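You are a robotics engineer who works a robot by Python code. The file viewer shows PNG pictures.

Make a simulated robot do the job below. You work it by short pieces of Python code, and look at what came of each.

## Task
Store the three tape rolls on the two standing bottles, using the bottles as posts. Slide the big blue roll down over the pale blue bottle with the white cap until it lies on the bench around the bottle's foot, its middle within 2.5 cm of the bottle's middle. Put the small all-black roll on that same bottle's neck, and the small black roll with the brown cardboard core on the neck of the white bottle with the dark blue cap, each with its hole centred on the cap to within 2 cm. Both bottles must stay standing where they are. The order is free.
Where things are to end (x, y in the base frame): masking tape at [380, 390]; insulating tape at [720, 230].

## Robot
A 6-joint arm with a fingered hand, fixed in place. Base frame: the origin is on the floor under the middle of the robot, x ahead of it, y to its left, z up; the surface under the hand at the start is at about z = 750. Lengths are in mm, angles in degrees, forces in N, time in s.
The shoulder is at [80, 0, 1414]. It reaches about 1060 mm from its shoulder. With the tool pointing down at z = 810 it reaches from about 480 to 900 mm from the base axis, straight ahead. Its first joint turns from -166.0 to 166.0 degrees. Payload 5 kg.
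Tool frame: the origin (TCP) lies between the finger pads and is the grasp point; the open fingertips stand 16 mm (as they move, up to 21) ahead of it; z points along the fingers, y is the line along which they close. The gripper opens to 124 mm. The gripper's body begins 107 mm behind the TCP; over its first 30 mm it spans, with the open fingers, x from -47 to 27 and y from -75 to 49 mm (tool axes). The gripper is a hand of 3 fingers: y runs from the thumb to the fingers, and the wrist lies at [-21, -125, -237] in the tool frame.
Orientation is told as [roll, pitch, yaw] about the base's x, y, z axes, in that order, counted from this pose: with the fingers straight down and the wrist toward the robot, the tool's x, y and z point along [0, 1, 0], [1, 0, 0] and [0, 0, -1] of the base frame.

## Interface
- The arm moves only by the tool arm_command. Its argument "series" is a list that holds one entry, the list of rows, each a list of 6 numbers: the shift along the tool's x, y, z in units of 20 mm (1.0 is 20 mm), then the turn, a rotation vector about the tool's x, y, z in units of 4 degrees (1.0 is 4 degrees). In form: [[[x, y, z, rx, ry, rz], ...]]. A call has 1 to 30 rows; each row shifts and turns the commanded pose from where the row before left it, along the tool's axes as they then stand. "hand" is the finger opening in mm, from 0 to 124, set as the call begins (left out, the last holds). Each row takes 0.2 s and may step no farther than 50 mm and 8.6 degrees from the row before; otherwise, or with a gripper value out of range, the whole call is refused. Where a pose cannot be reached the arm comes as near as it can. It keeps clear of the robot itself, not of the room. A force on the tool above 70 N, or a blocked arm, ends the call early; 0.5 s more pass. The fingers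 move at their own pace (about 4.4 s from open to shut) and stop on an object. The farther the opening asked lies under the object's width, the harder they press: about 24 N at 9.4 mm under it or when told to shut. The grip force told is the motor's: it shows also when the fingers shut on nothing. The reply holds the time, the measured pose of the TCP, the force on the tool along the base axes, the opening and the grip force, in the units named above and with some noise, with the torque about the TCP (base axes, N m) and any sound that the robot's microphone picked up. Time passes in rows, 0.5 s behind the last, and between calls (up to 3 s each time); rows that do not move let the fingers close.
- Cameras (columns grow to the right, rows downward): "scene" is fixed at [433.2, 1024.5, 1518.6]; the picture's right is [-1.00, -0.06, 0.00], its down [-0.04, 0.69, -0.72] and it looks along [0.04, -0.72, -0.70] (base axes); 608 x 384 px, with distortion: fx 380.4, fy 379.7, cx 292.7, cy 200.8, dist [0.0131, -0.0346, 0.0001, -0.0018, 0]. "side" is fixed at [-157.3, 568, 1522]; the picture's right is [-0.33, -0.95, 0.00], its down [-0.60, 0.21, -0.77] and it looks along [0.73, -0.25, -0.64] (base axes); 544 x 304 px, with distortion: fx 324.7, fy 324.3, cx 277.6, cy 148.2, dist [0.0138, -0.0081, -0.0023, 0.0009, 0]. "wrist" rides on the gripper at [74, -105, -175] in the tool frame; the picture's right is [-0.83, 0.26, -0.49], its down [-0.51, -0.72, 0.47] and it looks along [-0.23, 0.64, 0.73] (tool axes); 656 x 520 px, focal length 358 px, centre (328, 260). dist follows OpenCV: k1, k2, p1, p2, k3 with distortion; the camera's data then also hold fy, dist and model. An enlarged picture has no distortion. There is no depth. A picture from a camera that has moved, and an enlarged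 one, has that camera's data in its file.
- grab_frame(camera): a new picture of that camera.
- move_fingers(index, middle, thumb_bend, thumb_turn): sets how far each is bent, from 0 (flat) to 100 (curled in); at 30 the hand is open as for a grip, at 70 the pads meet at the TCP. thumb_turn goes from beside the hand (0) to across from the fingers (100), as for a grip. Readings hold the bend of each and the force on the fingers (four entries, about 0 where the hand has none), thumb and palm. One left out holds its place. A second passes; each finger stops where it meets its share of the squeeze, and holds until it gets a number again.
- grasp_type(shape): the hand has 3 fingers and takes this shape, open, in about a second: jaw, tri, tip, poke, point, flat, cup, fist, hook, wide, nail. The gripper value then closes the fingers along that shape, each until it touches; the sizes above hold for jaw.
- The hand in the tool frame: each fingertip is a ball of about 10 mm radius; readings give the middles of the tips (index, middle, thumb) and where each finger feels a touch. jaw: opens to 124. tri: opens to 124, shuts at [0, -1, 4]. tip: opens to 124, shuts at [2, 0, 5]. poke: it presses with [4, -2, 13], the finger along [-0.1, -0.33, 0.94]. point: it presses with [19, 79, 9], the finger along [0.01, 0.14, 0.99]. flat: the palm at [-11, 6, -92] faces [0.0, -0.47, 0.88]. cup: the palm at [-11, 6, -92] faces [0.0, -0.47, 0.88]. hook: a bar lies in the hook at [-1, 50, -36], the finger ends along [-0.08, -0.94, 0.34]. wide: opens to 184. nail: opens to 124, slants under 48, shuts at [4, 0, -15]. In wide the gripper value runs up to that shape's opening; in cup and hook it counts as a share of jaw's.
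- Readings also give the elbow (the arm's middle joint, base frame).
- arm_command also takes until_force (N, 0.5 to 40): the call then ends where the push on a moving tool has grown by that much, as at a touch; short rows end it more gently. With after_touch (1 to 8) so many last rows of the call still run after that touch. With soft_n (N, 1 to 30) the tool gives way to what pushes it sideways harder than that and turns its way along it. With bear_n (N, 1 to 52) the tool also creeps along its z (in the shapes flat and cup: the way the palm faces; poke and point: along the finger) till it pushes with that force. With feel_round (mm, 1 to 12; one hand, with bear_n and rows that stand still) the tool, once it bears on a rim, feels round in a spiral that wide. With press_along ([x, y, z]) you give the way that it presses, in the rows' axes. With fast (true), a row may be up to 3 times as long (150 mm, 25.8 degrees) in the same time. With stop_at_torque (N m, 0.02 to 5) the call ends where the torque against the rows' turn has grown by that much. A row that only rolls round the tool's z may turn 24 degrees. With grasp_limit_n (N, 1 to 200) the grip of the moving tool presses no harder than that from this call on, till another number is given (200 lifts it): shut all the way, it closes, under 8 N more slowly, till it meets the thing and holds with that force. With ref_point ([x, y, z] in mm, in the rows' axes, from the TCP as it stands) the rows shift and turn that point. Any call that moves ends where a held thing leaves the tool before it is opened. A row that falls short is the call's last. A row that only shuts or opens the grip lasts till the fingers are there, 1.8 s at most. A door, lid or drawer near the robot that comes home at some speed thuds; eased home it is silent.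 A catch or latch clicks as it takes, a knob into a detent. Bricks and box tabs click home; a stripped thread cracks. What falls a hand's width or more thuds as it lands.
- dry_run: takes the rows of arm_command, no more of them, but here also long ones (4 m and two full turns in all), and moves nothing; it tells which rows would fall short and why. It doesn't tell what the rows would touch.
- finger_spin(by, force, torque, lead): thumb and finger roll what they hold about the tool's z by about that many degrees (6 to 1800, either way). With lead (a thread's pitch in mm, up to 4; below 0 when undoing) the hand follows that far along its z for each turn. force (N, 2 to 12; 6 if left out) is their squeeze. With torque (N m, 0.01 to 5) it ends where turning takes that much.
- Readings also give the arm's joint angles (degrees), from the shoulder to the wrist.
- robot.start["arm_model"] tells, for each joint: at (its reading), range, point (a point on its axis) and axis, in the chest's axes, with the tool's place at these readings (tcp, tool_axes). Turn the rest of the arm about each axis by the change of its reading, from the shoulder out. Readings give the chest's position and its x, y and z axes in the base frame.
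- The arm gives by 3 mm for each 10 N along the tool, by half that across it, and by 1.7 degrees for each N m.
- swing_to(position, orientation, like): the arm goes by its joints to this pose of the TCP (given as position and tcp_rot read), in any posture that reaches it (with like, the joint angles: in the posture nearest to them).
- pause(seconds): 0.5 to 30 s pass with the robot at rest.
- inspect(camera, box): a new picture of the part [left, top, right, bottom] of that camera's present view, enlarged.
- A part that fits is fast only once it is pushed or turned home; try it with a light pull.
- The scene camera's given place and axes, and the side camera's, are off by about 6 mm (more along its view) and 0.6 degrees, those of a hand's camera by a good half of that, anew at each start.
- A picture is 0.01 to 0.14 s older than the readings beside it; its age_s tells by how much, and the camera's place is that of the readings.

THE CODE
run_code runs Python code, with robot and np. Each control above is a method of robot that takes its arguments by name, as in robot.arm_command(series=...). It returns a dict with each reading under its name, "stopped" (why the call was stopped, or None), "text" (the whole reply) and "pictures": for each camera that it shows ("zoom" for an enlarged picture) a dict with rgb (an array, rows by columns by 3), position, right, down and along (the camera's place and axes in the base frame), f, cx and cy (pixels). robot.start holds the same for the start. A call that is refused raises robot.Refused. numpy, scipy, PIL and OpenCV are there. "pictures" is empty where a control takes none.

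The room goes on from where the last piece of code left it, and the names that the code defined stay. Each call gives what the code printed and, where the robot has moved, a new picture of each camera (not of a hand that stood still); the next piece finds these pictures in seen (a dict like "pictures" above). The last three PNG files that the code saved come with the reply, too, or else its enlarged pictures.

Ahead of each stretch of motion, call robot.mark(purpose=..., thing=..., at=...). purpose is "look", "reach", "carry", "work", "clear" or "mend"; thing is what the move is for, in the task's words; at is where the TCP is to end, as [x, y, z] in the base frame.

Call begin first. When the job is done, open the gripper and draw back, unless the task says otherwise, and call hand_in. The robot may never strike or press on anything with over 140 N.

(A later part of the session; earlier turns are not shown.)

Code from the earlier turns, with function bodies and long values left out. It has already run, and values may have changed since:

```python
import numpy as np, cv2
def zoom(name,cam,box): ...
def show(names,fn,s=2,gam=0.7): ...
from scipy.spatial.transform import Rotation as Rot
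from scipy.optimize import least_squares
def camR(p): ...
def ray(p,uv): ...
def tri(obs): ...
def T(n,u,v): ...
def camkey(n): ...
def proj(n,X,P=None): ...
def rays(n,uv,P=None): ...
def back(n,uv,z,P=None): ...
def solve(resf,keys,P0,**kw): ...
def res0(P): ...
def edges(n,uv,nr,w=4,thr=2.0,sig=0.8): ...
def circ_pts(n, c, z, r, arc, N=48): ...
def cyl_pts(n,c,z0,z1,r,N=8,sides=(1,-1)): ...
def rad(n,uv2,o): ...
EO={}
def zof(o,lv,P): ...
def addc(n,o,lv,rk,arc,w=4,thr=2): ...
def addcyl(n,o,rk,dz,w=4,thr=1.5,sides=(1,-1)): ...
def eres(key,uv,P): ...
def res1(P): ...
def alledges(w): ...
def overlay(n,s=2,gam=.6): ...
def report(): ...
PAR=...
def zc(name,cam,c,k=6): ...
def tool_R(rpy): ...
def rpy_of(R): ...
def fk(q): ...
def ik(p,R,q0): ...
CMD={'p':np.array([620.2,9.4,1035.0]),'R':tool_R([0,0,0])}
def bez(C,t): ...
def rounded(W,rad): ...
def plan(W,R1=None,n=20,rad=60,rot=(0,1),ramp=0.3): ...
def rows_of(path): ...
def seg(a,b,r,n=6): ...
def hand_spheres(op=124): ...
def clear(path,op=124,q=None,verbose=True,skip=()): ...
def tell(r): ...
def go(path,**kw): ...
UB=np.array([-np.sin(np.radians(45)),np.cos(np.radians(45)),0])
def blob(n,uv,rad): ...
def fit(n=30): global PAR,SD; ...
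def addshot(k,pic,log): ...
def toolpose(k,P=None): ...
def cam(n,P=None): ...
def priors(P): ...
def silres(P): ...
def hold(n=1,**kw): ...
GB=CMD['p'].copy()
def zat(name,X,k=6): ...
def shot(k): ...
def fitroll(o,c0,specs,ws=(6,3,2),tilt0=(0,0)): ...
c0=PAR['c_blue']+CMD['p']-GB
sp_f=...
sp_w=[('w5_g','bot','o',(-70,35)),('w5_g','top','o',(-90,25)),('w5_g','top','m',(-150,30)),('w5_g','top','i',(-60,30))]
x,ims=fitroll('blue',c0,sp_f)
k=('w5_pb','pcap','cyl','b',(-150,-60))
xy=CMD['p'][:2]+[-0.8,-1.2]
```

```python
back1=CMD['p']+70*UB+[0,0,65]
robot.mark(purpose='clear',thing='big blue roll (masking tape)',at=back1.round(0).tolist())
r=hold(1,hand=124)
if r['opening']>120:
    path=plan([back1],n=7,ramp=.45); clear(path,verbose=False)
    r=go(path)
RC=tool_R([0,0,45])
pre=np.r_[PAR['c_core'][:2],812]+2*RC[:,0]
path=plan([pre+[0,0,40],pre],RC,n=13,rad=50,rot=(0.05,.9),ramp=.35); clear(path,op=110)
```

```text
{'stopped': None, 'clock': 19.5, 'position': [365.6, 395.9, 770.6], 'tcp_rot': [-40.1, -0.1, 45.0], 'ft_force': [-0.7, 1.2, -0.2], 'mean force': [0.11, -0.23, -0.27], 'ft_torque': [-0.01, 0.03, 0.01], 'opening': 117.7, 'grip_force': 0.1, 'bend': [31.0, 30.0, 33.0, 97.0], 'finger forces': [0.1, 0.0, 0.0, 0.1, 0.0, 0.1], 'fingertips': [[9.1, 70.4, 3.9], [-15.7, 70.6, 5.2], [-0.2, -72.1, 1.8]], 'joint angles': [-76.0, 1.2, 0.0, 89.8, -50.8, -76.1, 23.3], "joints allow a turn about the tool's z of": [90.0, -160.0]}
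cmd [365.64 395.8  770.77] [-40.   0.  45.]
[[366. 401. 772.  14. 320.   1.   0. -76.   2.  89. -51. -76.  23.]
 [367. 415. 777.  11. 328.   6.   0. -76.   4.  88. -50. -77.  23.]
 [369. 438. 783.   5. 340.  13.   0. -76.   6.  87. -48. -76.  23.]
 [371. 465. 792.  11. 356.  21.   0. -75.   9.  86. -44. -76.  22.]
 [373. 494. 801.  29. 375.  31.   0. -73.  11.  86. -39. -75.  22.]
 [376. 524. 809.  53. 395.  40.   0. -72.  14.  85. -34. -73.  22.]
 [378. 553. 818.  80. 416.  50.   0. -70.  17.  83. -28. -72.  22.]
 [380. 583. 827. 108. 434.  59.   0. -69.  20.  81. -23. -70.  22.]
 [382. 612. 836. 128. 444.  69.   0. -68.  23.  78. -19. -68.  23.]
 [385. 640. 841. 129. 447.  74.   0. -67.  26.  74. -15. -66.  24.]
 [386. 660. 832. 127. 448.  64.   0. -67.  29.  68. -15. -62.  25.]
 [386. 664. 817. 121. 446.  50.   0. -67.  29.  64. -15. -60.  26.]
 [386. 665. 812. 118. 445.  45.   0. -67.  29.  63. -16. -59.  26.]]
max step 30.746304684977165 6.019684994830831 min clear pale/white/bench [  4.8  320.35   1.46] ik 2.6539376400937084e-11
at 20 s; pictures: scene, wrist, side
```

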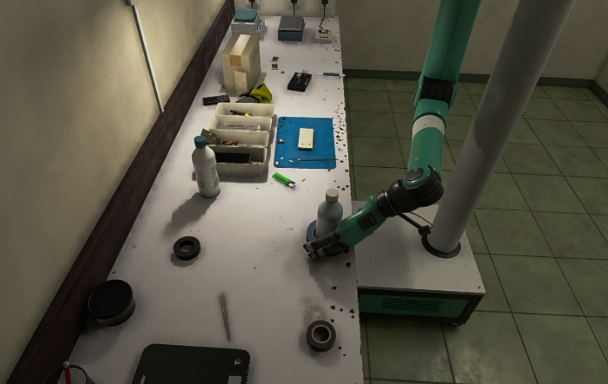

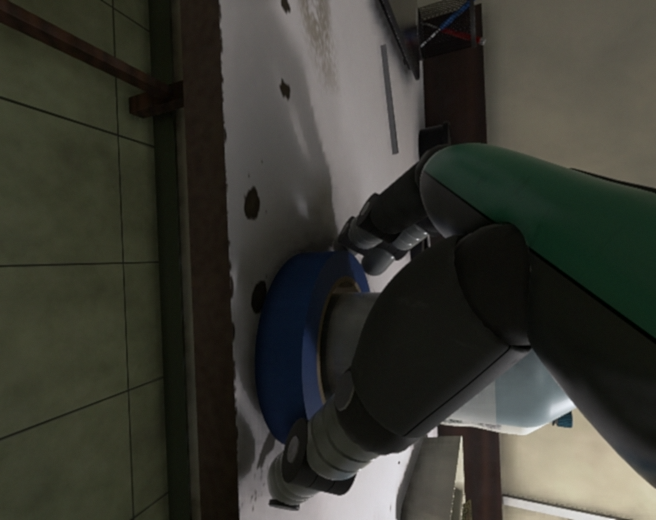

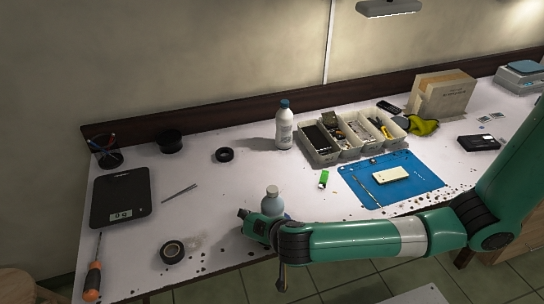

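```python
path=plan([back1],n=7,ramp=.45); clear(path,verbose=False)
r=go(path)
path=plan([pre+[0,0,50],pre],RC,n=13,rad=55,rot=(0.05,.9),ramp=.35); clear(path,op=110)
```

```text
max step 20.11170493633508 0.0 min clear pale/white/bench [ 12.55 321.46   4.91] ik 7.0078251308512285e-12
{'stopped': None, 'clock': 23.4, 'position': [314.5, 447.8, 835.2], 'tcp_rot': [-40.2, -0.1, 45.0], 'ft_force': [0.4, 0.8, -0.2], 'ft_torque': [-0.05, -0.01, 0.01], 'opening': 117.4, 'grip_force': 0.0, 'bend': [31.0, 30.0, 34.0, 97.0], 'finger forces': [0.0, 0.0, 0.0, 0.0, 0.1, 0.1], 'fingertips': [[8.5, 68.4, 5.1], [-15.7, 70.6, 5.2], [-0.2, -72.1, 1.8]], 'joint angles': [-83.7, 6.8, 0.0, 93.2, -51.2, -87.6, 21.1], "joints allow a turn about the tool's z of": [60.0, -110.0]}
cmd [316.14 445.3  835.77] [-40.   0.  45.]
[[318. 450. 836.  52. 388.  65.   0. -83.   7.  93. -51. -87.  21.]
 [322. 462. 838.  55. 393.  67.   0. -83.   9.  91. -51. -87.  21.]
 [328. 481. 840.  56. 400.  69.   0. -82.  11.  90. -48. -86.  21.]
 [335. 505. 843.  63. 410.  73.   0. -80.  13.  88. -45. -84.  21.]
 [343. 530. 846.  76. 422.  76.   0. -78.  16.  87. -40. -82.  22.]
 [351. 555. 849.  93. 435.  80.   0. -75.  18.  86. -35. -79.  22.]
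 [360. 581. 852. 112. 449.  83.   0. -73.  20.  84. -29. -76.  23.]
 [368. 606. 855. 134. 462.  87.   0. -71.  23.  81. -24. -73.  23.]
 [376. 631. 856. 145. 463.  89.   0. -69.  25.  77. -19. -70.  24.]
 [383. 653. 847. 137. 454.  80.   0. -68.  28.  72. -16. -66.  25.]
 [386. 663. 830. 127. 448.  62.   0. -67.  29.  67. -15. -62.  26.]
 [386. 665. 817. 121. 446.  49.   0. -67.  29.  64. -15. -60.  26.]
 [386. 665. 812. 118. 445.  45.   0. -67.  29.  63. -16. -59.  26.]]
max step 26.686840136619008 6.019684994830831 min clear pale/white/bench [ 51.53 388.19  44.53] ik 1.9682964536099295e-11
at 24 s; pictures: scene, wrist, side
```

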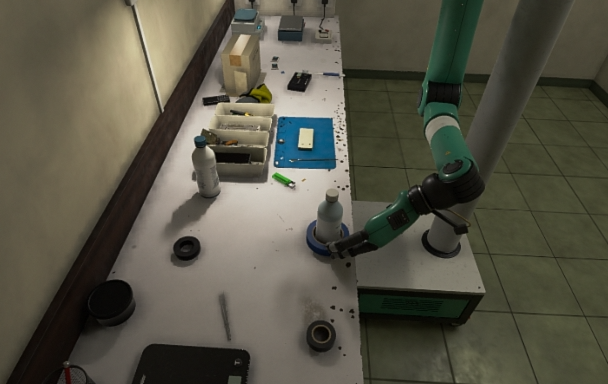

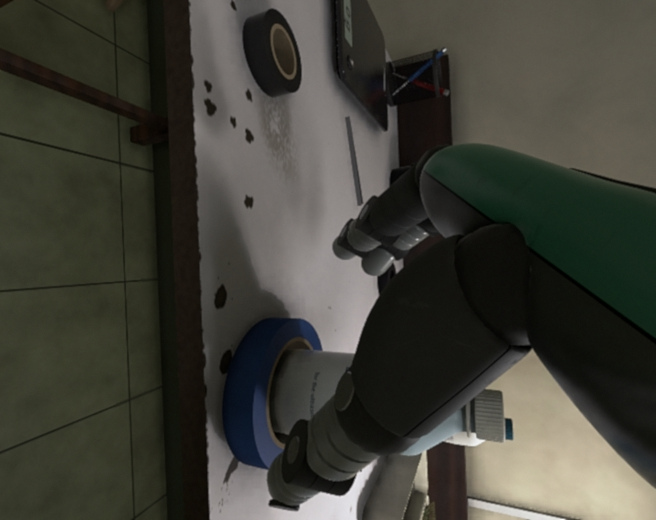

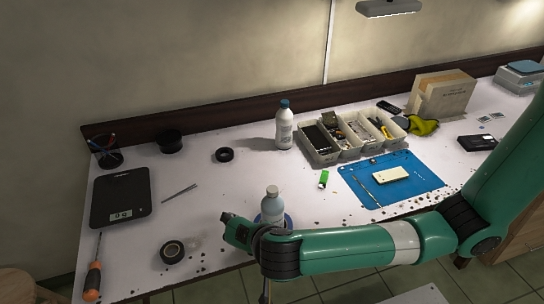

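```python
robot.mark(purpose='reach',thing='small black roll with the brown cardboard core',at=[386,665,770])
r=go(path,hand=88)
shot('w7')
zat('w7_core',PAR['c_core'],3); zat('sc_g8',PAR['c_core']+[0,0,25],5); zat('sd_g8',PAR['c_core']+[0,0,25],5)
x,ims=fitroll('core',PAR['c_core'],[('w7_core','top','o',(110,250)),('w7_core','bot','o',(-65,65)),('w7_core','top','m',(0,360)),('w7_core','top','i',(0,360))],ws=(10,6,3,2))
print(PAR['c_core'])
show(['sc_g8','sd_g8'],'a.png',gam=.65); show(list(ims.values()),'b.png',.6,1)
```

```text
{'stopped': None, 'clock': 26.5, 'position': [385.9, 665.5, 812.6], 'tcp_rot': [0.0, 0.1, 44.8], 'ft_force': [-0.1, -0.6, 0.1], 'ft_torque': [0.01, 0.02, -0.01], 'opening': 86.8, 'grip_force': 0.0, 'bend': [42.0, 41.0, 42.0, 99.0], 'finger forces': [0.0, 0.0, 0.1, 0.0, 0.0, 0.0], 'fingertips': [[9.3, 54.5, 4.5], [-15.9, 54.4, 4.3], [-0.7, -54.3, 2.7]], 'joint angles': [-67.6, 29.6, 0.0, 63.2, -15.7, -59.1, 26.8], "joints allow a turn about the tool's z of": [50.0, -80.0]}
cmd [386.46 664.67 812.  ] [ 0.  0. 45.]
w7 cmd [386.46 664.67 812.  ] read [385.9, 665.5, 812.6] cam [385.17 666.48 811.19] [ 0.03  0.15 44.79]
core top centre, tilt [389.07 663.22 769.07   0.01  -0.03] median px 0.01 198
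[387.88 663.26 768.4 ]
at 27 s; pictures: scene, wrist, side, a.png, b.png
```

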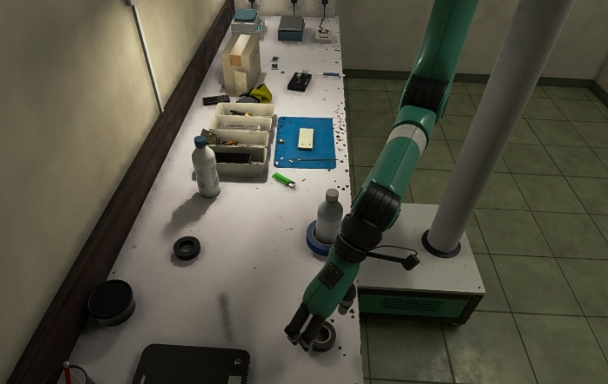

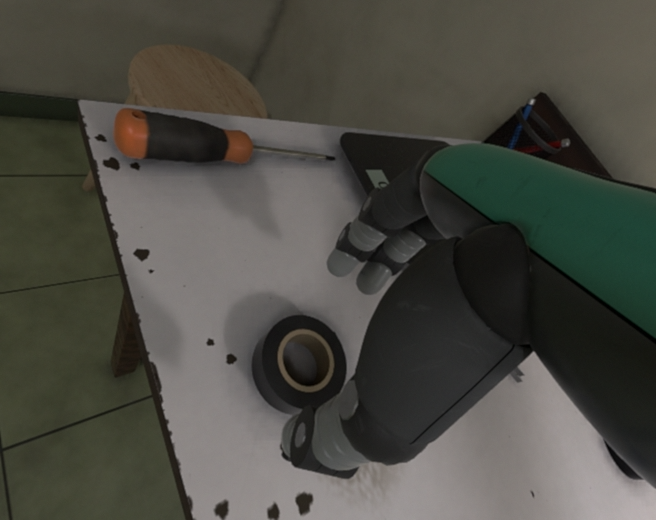

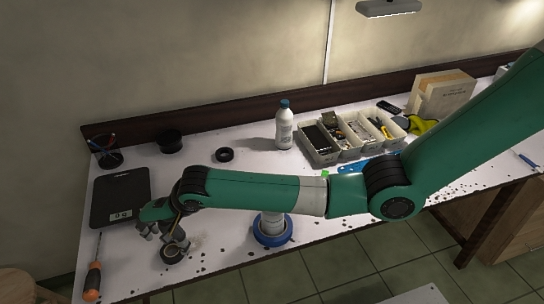

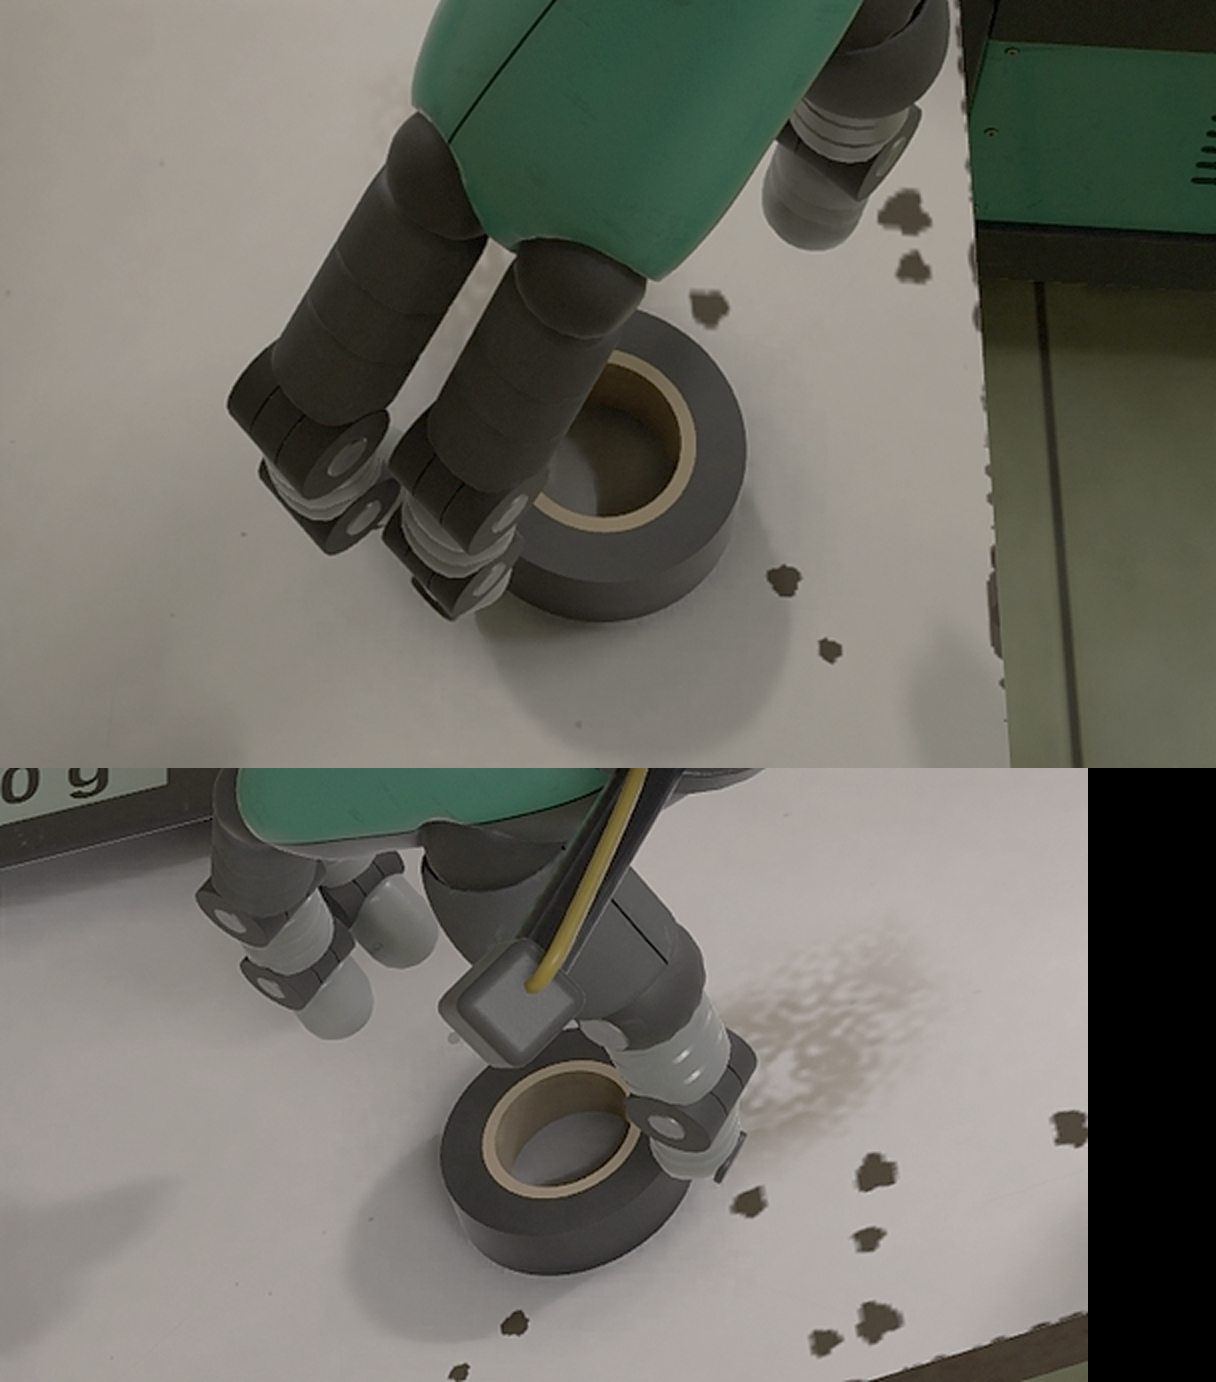

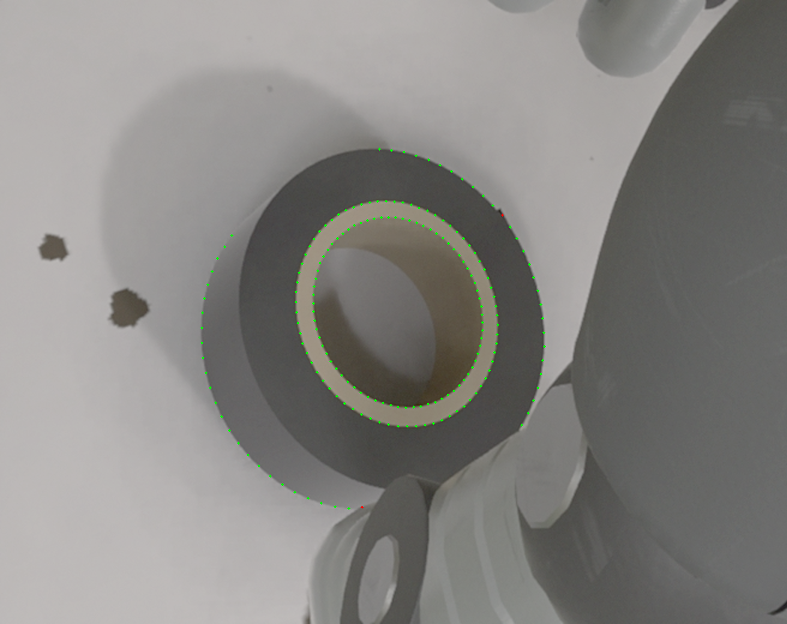

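```python
robot.mark(purpose='reach',thing='small black roll with the brown cardboard core',at=[387,664,767])
r=go(plan([[387.6,663.9,767.0]],n=6,ramp=.45))
if not r['stopped'] and abs(r['ft_force'][2])<3:
    r=hold(1,hand=45,grasp_limit_n=10)
GC=CMD['p'].copy()
shot('w8'); zat('w8_core',PAR['c_core'],2.8); zat('sc_g9',PAR['c_core']+[0,0,5],6); zat('sd_g9',PAR['c_core']+[0,0,5],6)
show(['sc_g9','sd_g9'],'a.png',1.5,gam=.65); show(['w8_core'],'b.png',1.2,.5)
```

```text
{'stopped': None, 'clock': 28.0, 'position': [385.9, 665.5, 768.2], 'tcp_rot': [0.0, 0.1, 44.8], 'ft_force': [-0.1, 0.3, -0.2], 'ft_torque': [-0.03, 0.0, 0.03], 'opening': 86.8, 'grip_force': 0.0, 'bend': [42.0, 41.0, 42.0, 99.0], 'finger forces': [0.1, 0.0, 0.0, 0.0, 0.0, 0.0], 'fingertips': [[9.3, 54.5, 4.5], [-15.9, 54.4, 4.3], [-0.7, -54.3, 2.7]], 'joint angles': [-67.4, 30.5, 0.0, 54.6, -17.1, -51.6, 29.2], "joints allow a turn about the tool's z of": [40.0, -60.0]}
cmd [387.6 663.9 767. ] [ 0.  0. 45.]
{'stopped': None, 'clock': 29.4, 'position': [386.0, 665.2, 768.3], 'tcp_rot': [0.0, 0.1, 44.8], 'ft_force': [-0.6, 0.5, -0.1], 'mean force': [-0.01, -0.14, 0.12], 'ft_torque': [-0.03, 0.04, 0.0], 'opening': 54.1, 'grip_force': 10.0, 'bend': [54.0, 54.0, 52.0, 100.0], 'finger forces': [5.3, 2.8, 0.0, 0.0, 8.1, 0.0], 'fingertips': [[8.5, 34.9, 5.5], [-16.0, 34.7, 3.6], [0.4, -38.6, 2.7]], 'touch': [[6.1, 27.9, 5.1], [-13.9, 28.1, 4.1], [-1.7, -30.8, 3.4]], 'joint angles': [-67.4, 30.5, 0.0, 54.6, -17.1, -51.7, 29.2], "joints allow a turn about the tool's z of": [40.0, -60.0]}
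cmd [387.6 663.9 767. ] [ 0.  0. 45.]
w8 cmd [387.6 663.9 767. ] read [386.0, 665.2, 768.3] cam [386.06 663.95 765.61] [ 0.14  0.17 44.87]
at 29 s; pictures: scene, wrist, side, a.png, b.png
```

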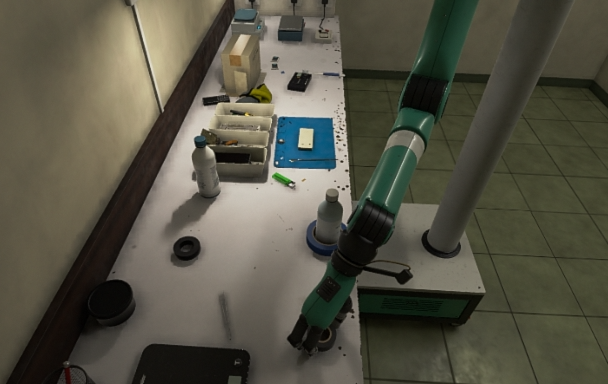

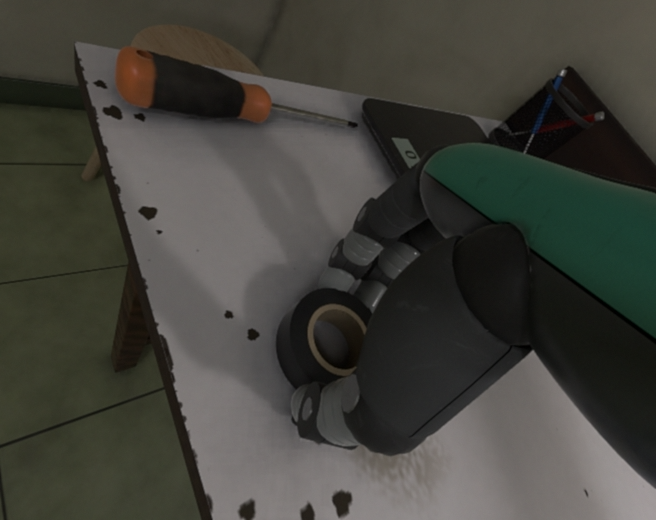

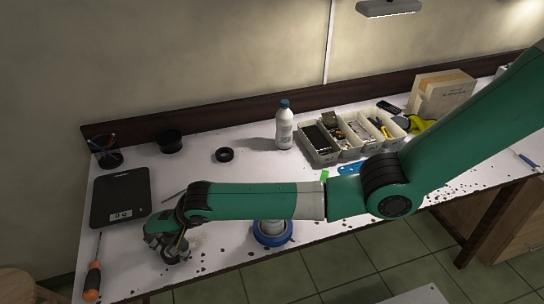

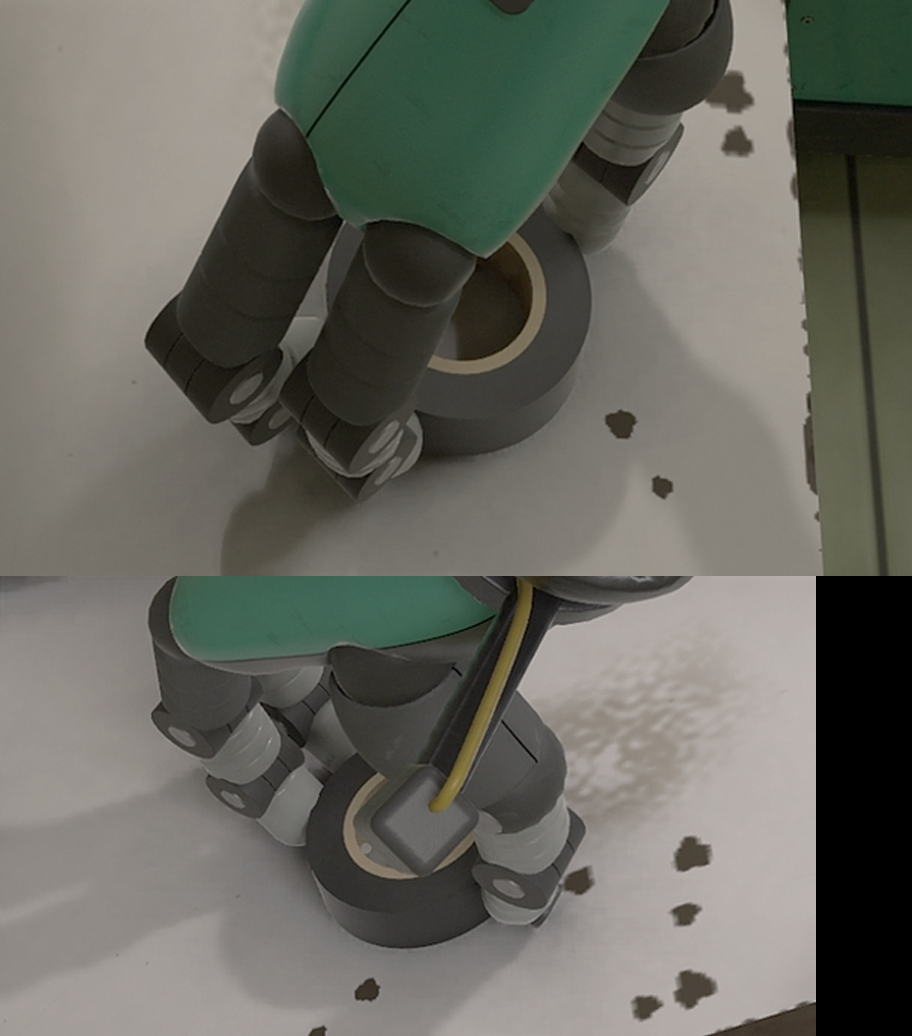

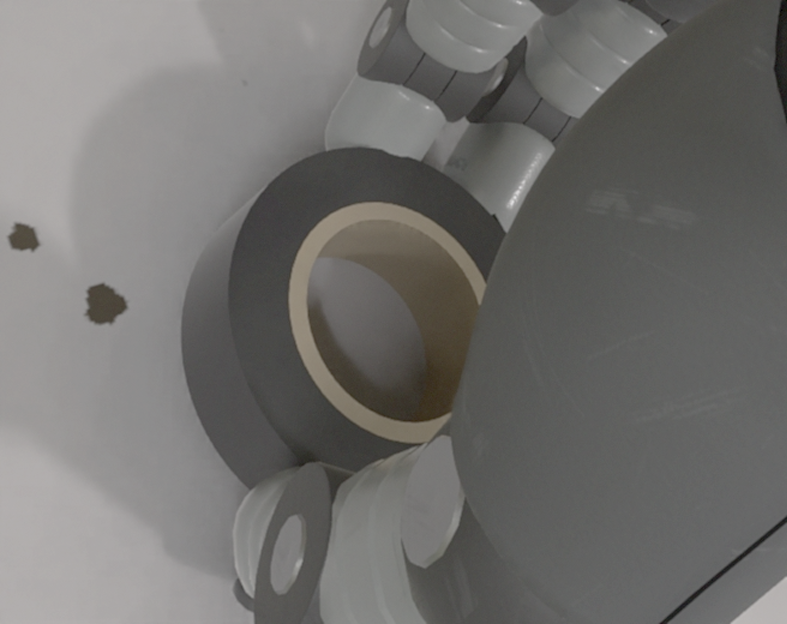

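```python
print('backboard',back('sd_wb',T('sd_wb',200,1058)[1],750),back('sc_wb',T('sc_wb',150,325)[1],750))
def spw(n): return [(n,'top','o',(-150,20)),(n,'bot','o',(-70,10)),(n,'top','m',(-170,70)),(n,'top','i',(-170,70))]
x,ims=fitroll('core',PAR['c_core'],spw('w8_core'),ws=(10,6,3,2))
tp,tR=toolpose('w8'); inh=tR.T@(x[:3]-tp); print('in hand',inh)
RW=tool_R([0,0,20])
above=np.r_[PAR['c_wcap'][:2],PAR['c_wcap'][2]+19+10]-RW@inh
path=plan([np.r_[GC[:2],860],[600,430,1005],np.r_[above[:2],1003],above],RW,n=22,rad=[70,150,35],rot=(.1,.85)); clear(path,op=56)
show(list(ims.values()),'b.png',.6,1)
```

```text
backboard [[901.2  297.54 750.  ]] [[900.81  98.69 750.  ]]
core top centre, tilt [387.3  661.99 769.98  -0.    -0.4 ] median px 0.2 146
in hand [-2.2  -1.14 -3.01]
[[ 388.  664.  772.   98.  437.    0.    0.  -67.   30.   56.  -17.  -52.   29.]
 [ 388.  664.  785.  105.  439.   14.    0.  -67.   30.   58.  -16.  -55.   28.]
 [ 388.  663.  808.  115.  443.   36.    0.  -67.   29.   63.  -16.  -58.   26.]
 [ 393.  658.  836.  126.  443.   64.    0.  -67.   29.   68.  -14.  -63.   24.]
 [ 406.  644.  864.  135.  439.   93.    0.  -65.   28.   74.  -14.  -67.   23.]
 [ 427.  621.  887.  139.  421.  115.    0.  -63.   27.   79.  -13.  -71.   21.]
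 [ 451.  594.  903.  142.  394.  132.    0.  -60.   26.   84.  -12.  -74.   19.]
 [ 475.  568.  920.  130.  364.  148.    0.  -57.   25.   87.  -11.  -77.   17.]
 [ 499.  541.  936.  125.  330.  165.    0.  -54.   25.   91.  -11.  -80.   16.]
 [ 523.  515.  952.  129.  295.  181.    0.  -51.   25.   93.  -10.  -82.   15.]
 [ 547.  487.  967.  138.  261.  195.    0.  -47.   25.   95.  -10.  -84.   14.]
 [ 571.  458.  979.  152.  227.  208.    0.  -44.   25.   97.   -9.  -86.   13.]
 [ 594.  428.  990.  171.  194.  218.    0.  -41.   25.   98.   -8.  -88.   11.]
 [ 617.  397.  998.  193.  162.  226.    0.  -37.   26.   99.   -7.  -88.   10.]
 [ 639.  365. 1002.  218.  127.  231.    0.  -33.   26.   99.   -6.  -89.    9.]
 [ 660.  332. 1004.  237.   93.  233.    0.  -29.   26.   99.   -5.  -89.    7.]
 [ 680.  299. 1004.  251.   64.  232.    0.  -26.   27.   99.   -3.  -89.    5.]
 [ 698.  270. 1003.  264.   48.  232.    0.  -22.   27.   98.   -1.  -88.    2.]
 [ 714.  245. 1000.  275.   42.  229.    0.  -19.   28.   96.    0.  -87.   -1.]
 [ 721.  233.  985.  279.   30.  213.    0.  -18.   27.   95.    1.  -85.   -2.]
 [ 723.  230.  971.  278.   19.  200.    0.  -17.   26.   94.    2.  -83.   -2.]
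 [ 723.  230.  967.  277.   16.  195.    0.  -17.   26.   93.    2.  -82.   -2.]]
max step 39.41796753446275 2.416048364301493 min clear pale/white/bench [98.37 15.78  0.36] ik 2.7069331995608413e-12
at 29 s; pictures: b.png
```

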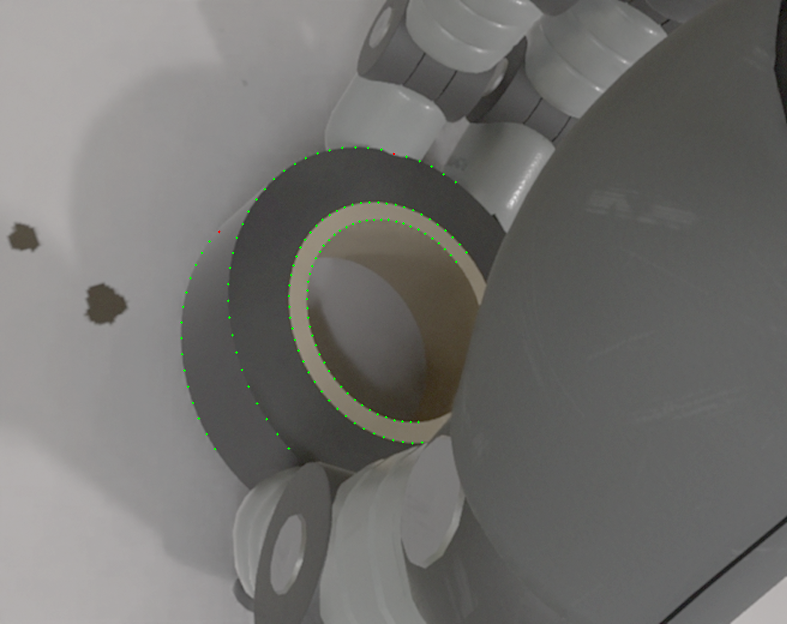

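```python
robot.mark(purpose='carry',thing='small black roll with the brown cardboard core',at=[723,230,928])
r=go(path)
shot('w9'); c0=CMD['p']+CMD['R']@inh
zat('w9_core',c0-[0,0,20],2.4); zat('sc_g10',c0-[0,0,25],6); zat('sd_g10',c0-[0,0,25],6)
show(['sc_g10','sd_g10'],'a.png',2,gam=.6); show(['w9_core'],'b.png',1.5,.5)
```

```text
{'stopped': None, 'clock': 34.2, 'position': [721.3, 230.8, 966.6], 'tcp_rot': [0.2, 0.0, 19.8], 'ft_force': [-0.5, 0.2, 0.1], 'ft_torque': [0.0, 0.02, 0.05], 'opening': 52.0, 'grip_force': 9.8, 'bend': [55.0, 53.0, 54.0, 100.0], 'finger forces': [5.2, 4.2, 0.0, 0.0, 9.0, 0.0], 'fingertips': [[8.5, 34.3, 4.9], [-14.8, 35.2, 4.3], [-1.5, -38.7, 2.7]], 'touch': [[5.8, 27.3, 4.3], [-13.9, 27.6, 4.3], [-2.5, -31.0, 3.5]], 'joint angles': [-17.5, 26.0, 0.0, 93.6, 1.5, -82.6, -2.0], "joints allow a turn about the tool's z of": [100.0, -110.0]}
cmd [722.77 230.31 966.62] [ 0.  0. 20.]
w9 cmd [722.77 230.31 966.62] read [721.3, 230.8, 966.6] cam [721.05 230.4  967.95] [ 0.1   0.07 19.78]
at 34 s; pictures: scene, wrist, side, a.png, b.png
```

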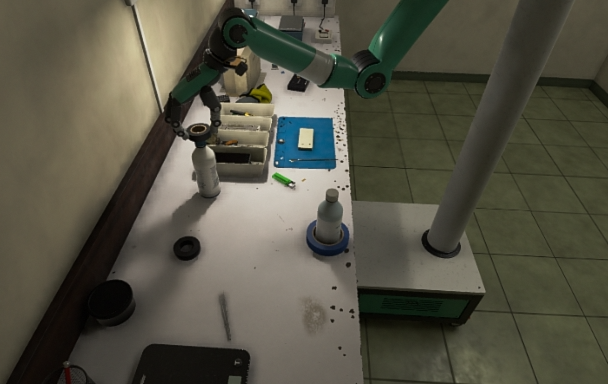

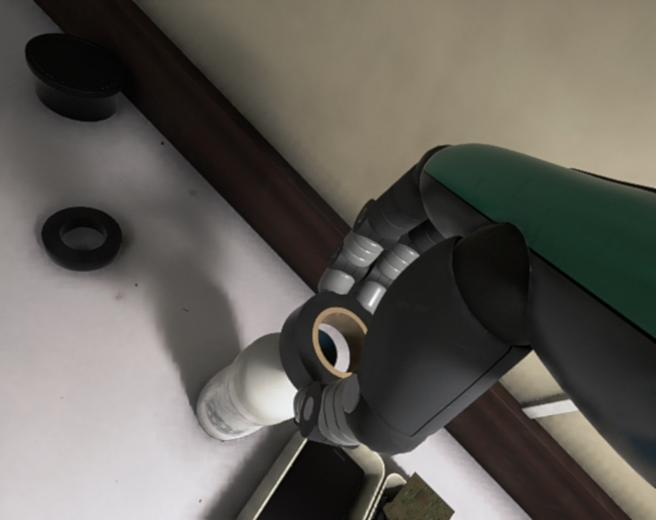

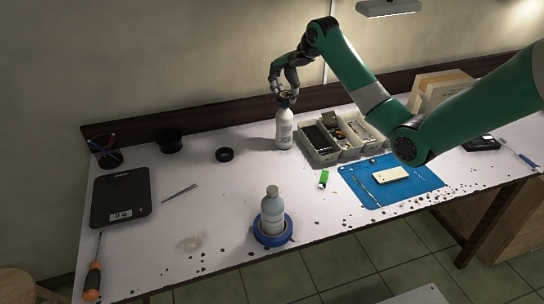

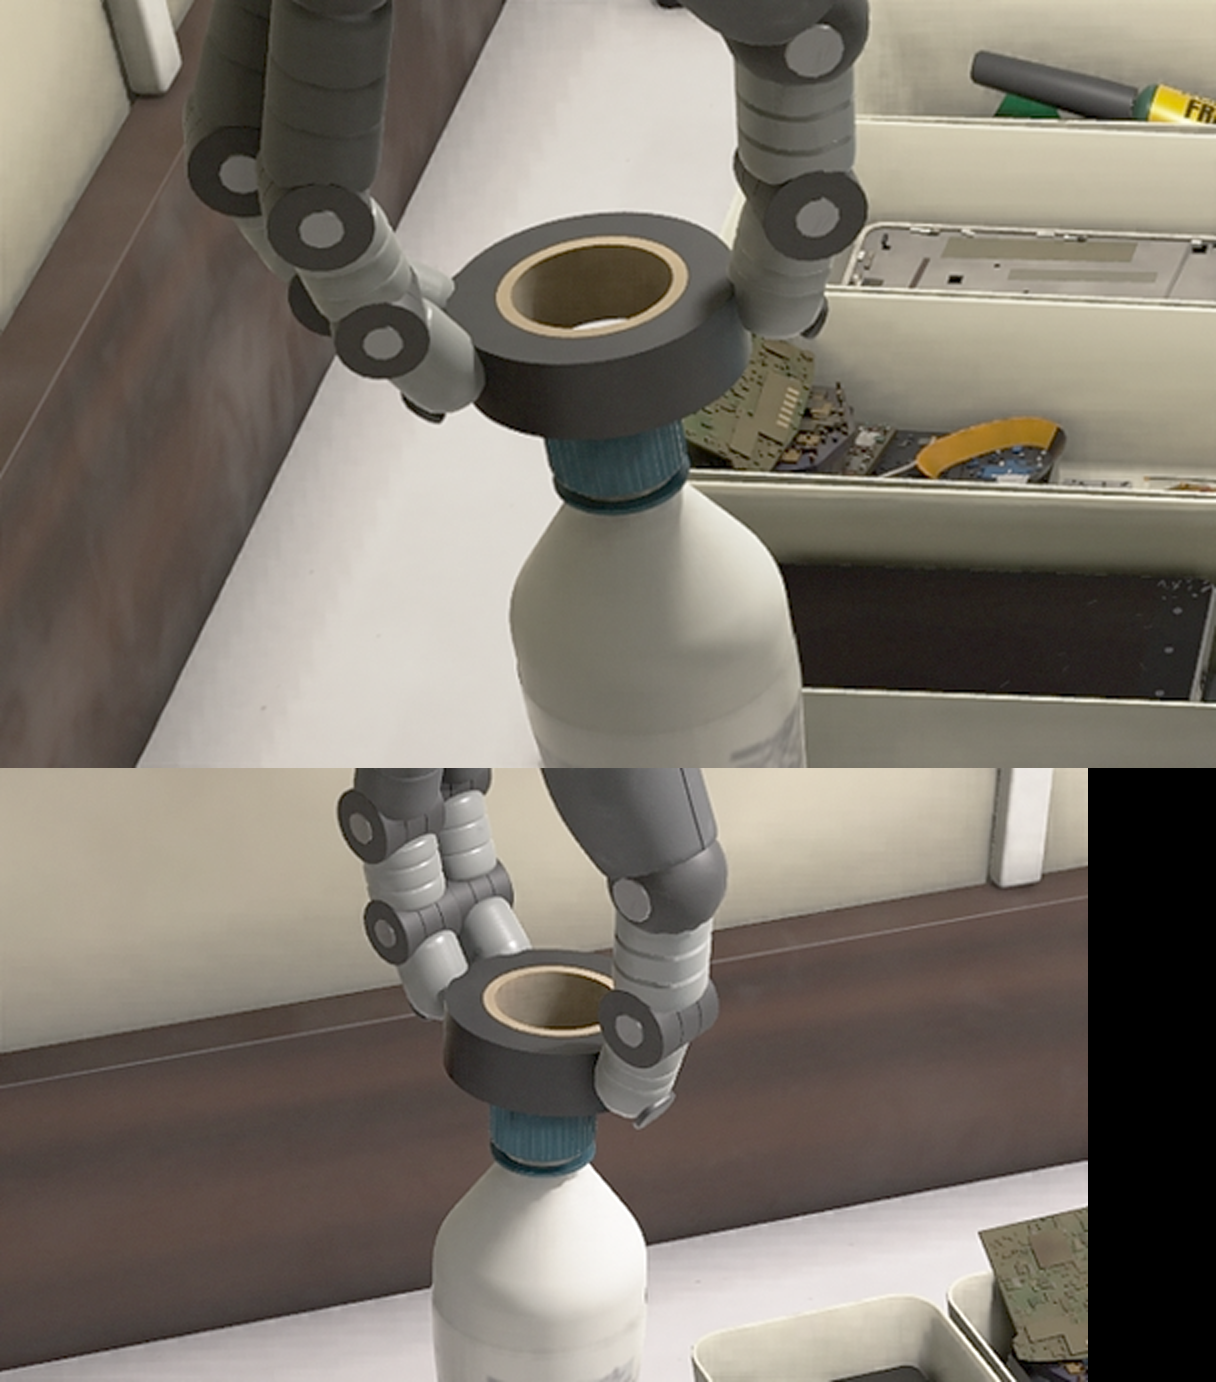

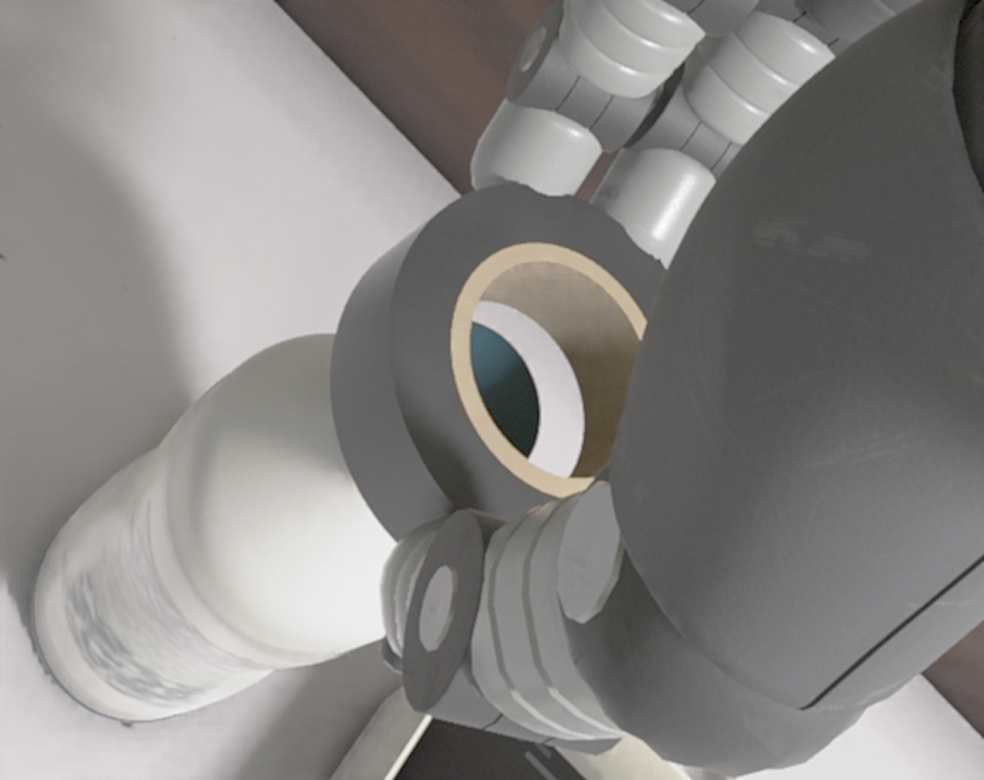

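```python
def spf(a,b): return [(a,'top','m',(0,360)),(a,'top','i',(0,360)),(a,'top','o',(125,235)),(a,'top','o',(-45,55)),(a,'bot','o',(-55,40)),
   (b,'top','m',(140,400)),(b,'top','i',(140,400)),(b,'bot','o',(-80,20)),(b,'top','o',(-70,20))]
x,ims=fitroll('core',c0,spf('sc_g10','sd_g10'),ws=(6,4,3,2))
x2,_=fitroll('core',c0,spw('w9_core'),ws=(10,6,3,2))
def botc(o,x): return x[:3]-Rot.from_rotvec(np.radians([x[3],x[4],0])).apply([0,0,PAR['c_'+o][2]-PAR['bench'][0]])
print('bottom centre',botc('core',x),'cap',PAR['c_wcap'])
zat('w9_blk',PAR['c_blk'],5)
def ring(im,n,c,z,r,col,s=2):
    uv,_=circ_pts(n,np.array(c),z,r,(0,360),90); cv2.polylines(im,[(uv*s*16).astype(np.int32)],True,col,1,cv2.LINE_AA,4)
im=overlay('w9_core',2,.5); ring(im,'w9_core',PAR['c_wcap']+x2[:3]-x[:3],PAR['c_wcap'][2]+x2[2]-x[2],14.5,(255,0,0))
show(list(ims.values()),'a.png',1,1); show([im],'b.png',.7,1)
# bottle profile from silhouette points
def prof(n,uv,o):
    t,d=rays(n,uv);d=d[0];c=PAR['c_'+o];s=(c[:2]-t[:2])@d[:2]/(d[:2]@d[:2]);X=t+s*d;return round(np.linalg.norm(X[:2]-c[:2]),1),round(X[2]-c[2],1)
for uv in((1160,822),(1042,798),(1001,789),(985,811),(955,797),(900,750),(850,707),(800,663),(750,622),(700,598)): print(uv,prof('w1_wb',np.array(uv)/2,'wcap'))
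```

```text
core top centre, tilt [722.04 224.53 967.83   2.34   2.05] median px 0.06 345
core top centre, tilt [724.85 227.34 965.84  -8.81   1.77] median px 0.66 82
bottom centre [721.36 225.31 948.84] cap [722.45 227.85 940.63]
(1160, 822) (np.float64(15.1), np.float64(-0.5))
(1042, 798) (np.float64(15.1), np.float64(-14.8))
(1001, 789) (np.float64(15.1), np.float64(-19.8))
(985, 811) (np.float64(12.1), np.float64(-22.0))
(955, 797) (np.float64(13.1), np.float64(-25.7))
(900, 750) (np.float64(17.3), np.float64(-32.4))
(850, 707) (np.float64(21.3), np.float64(-38.6))
(800, 663) (np.float64(25.5), np.float64(-44.9))
(750, 622) (np.float64(29.4), np.float64(-51.4))
(700, 598) (np.float64(31.2), np.float64(-58.0))
at 34 s; pictures: a.png, b.png
```

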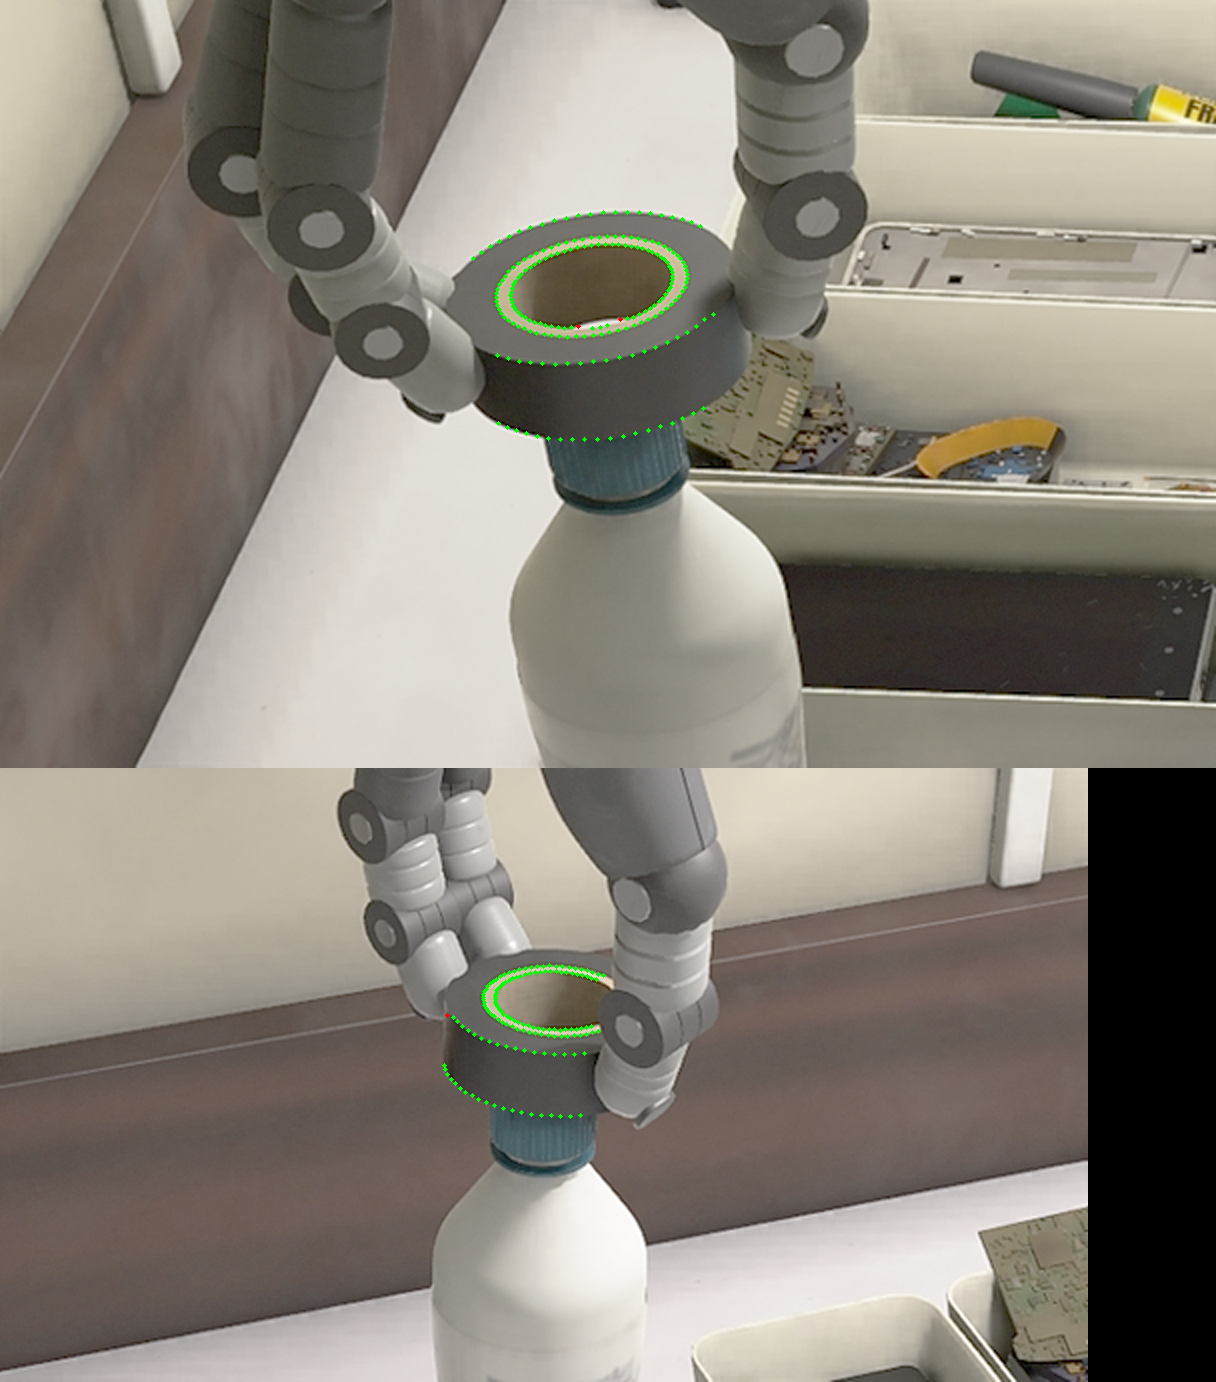

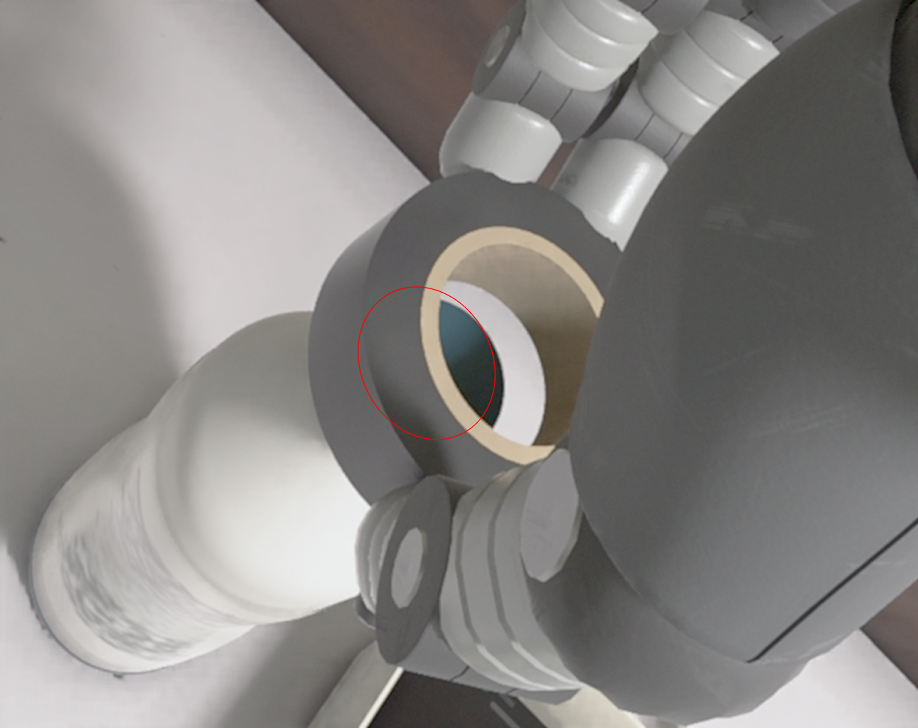

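```python
x2,ims2=fitroll('core',x[:3],spw('w9_core'),ws=(10,6,4,3,2),tilt0=x[3:])
im=ims2['w9_core']; ring(im,'w9_core',PAR['c_wcap']+x2[:3]-x[:3],PAR['c_wcap'][2]+x2[2]-x[2],14.5,(255,0,0))
show([im],'b.png',.7,1)
for n in('sc_g10','sd_g10'):
    c=PAR['c_wcap']; uv,nr=cyl_pts(n,c,c[2]-14,c[2]-9,15.04,5); e=edges(n,uv,nr,3,1.5); print(n,eres((n,'wcap','cyl','s',0),e,PAR))
for k,uv in EO.items():
    if k[1]=='wcap': print(k,eres(k,uv,PAR).round(1))
```

```text
core top centre, tilt [722.13 225.24 969.35   2.16   2.06] median px 0.21 142
sc_g10 [-1.19  2.14 -0.   -0.   -0.   -0.   -0.   -0.   -0.   -0.  ]
sd_g10 [-0.   -0.   -0.25 -0.25 -0.   -0.5  -0.25 -0.5  -0.5  -0.25]
('sc_wb', 'wcap', 'top', 't', (110, 250)) [ 0.   0.   0.   0.   0.1  0.1  0.9  0.1  0.1 -0.3 -0.3 -0.3 -0.3 -0.3 -0.2 -0.2 -0.2  0.2]
('sc_wb', 'wcap', 'cyl', 's', (-14, -3)) [-0.2 -0.2  0.   0.   0.3  0.3  0.  -0.2  0.2  0.2  0.2  0.2  0.2  0.2  0.2  0.2]
('sd_wb', 'wcap', 'top', 't', (110, 250)) [ 0.2  0.2  0.2 -0.2 -0.2  0.2  0.1  0.1  0.1  0.1  0.1  0.1  0.1  0.1  0.1  0.1  0.   0. ]
('sd_wb', 'wcap', 'cyl', 's', (-14, -3)) [ 0.2  0.2  0.2  0.4  0.4  0.4  0.4  0.2 -2.2  0.3  0.3  0.3  0.3  0.   0.3  0.5]
('w0_wb', 'wcap', 'top', 't', (110, 250)) [-0.1 -0.  -0.  -0.3 -0.   0.  -0.3  0.   0.   0.   0.   0.   0.   0.   0.   0.   0.2  0. ]
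('w0_wb', 'wcap', 'cyl', 's', (-14, -3)) [-0.1 -0.3 -0.3 -0.1 -0.1 -0.1 -0.1  0.2 -0.5 -0.2 -0.2 -0.2 -0.  -0.2 -0.  -0. ]
at 34 s; pictures: b.png
```

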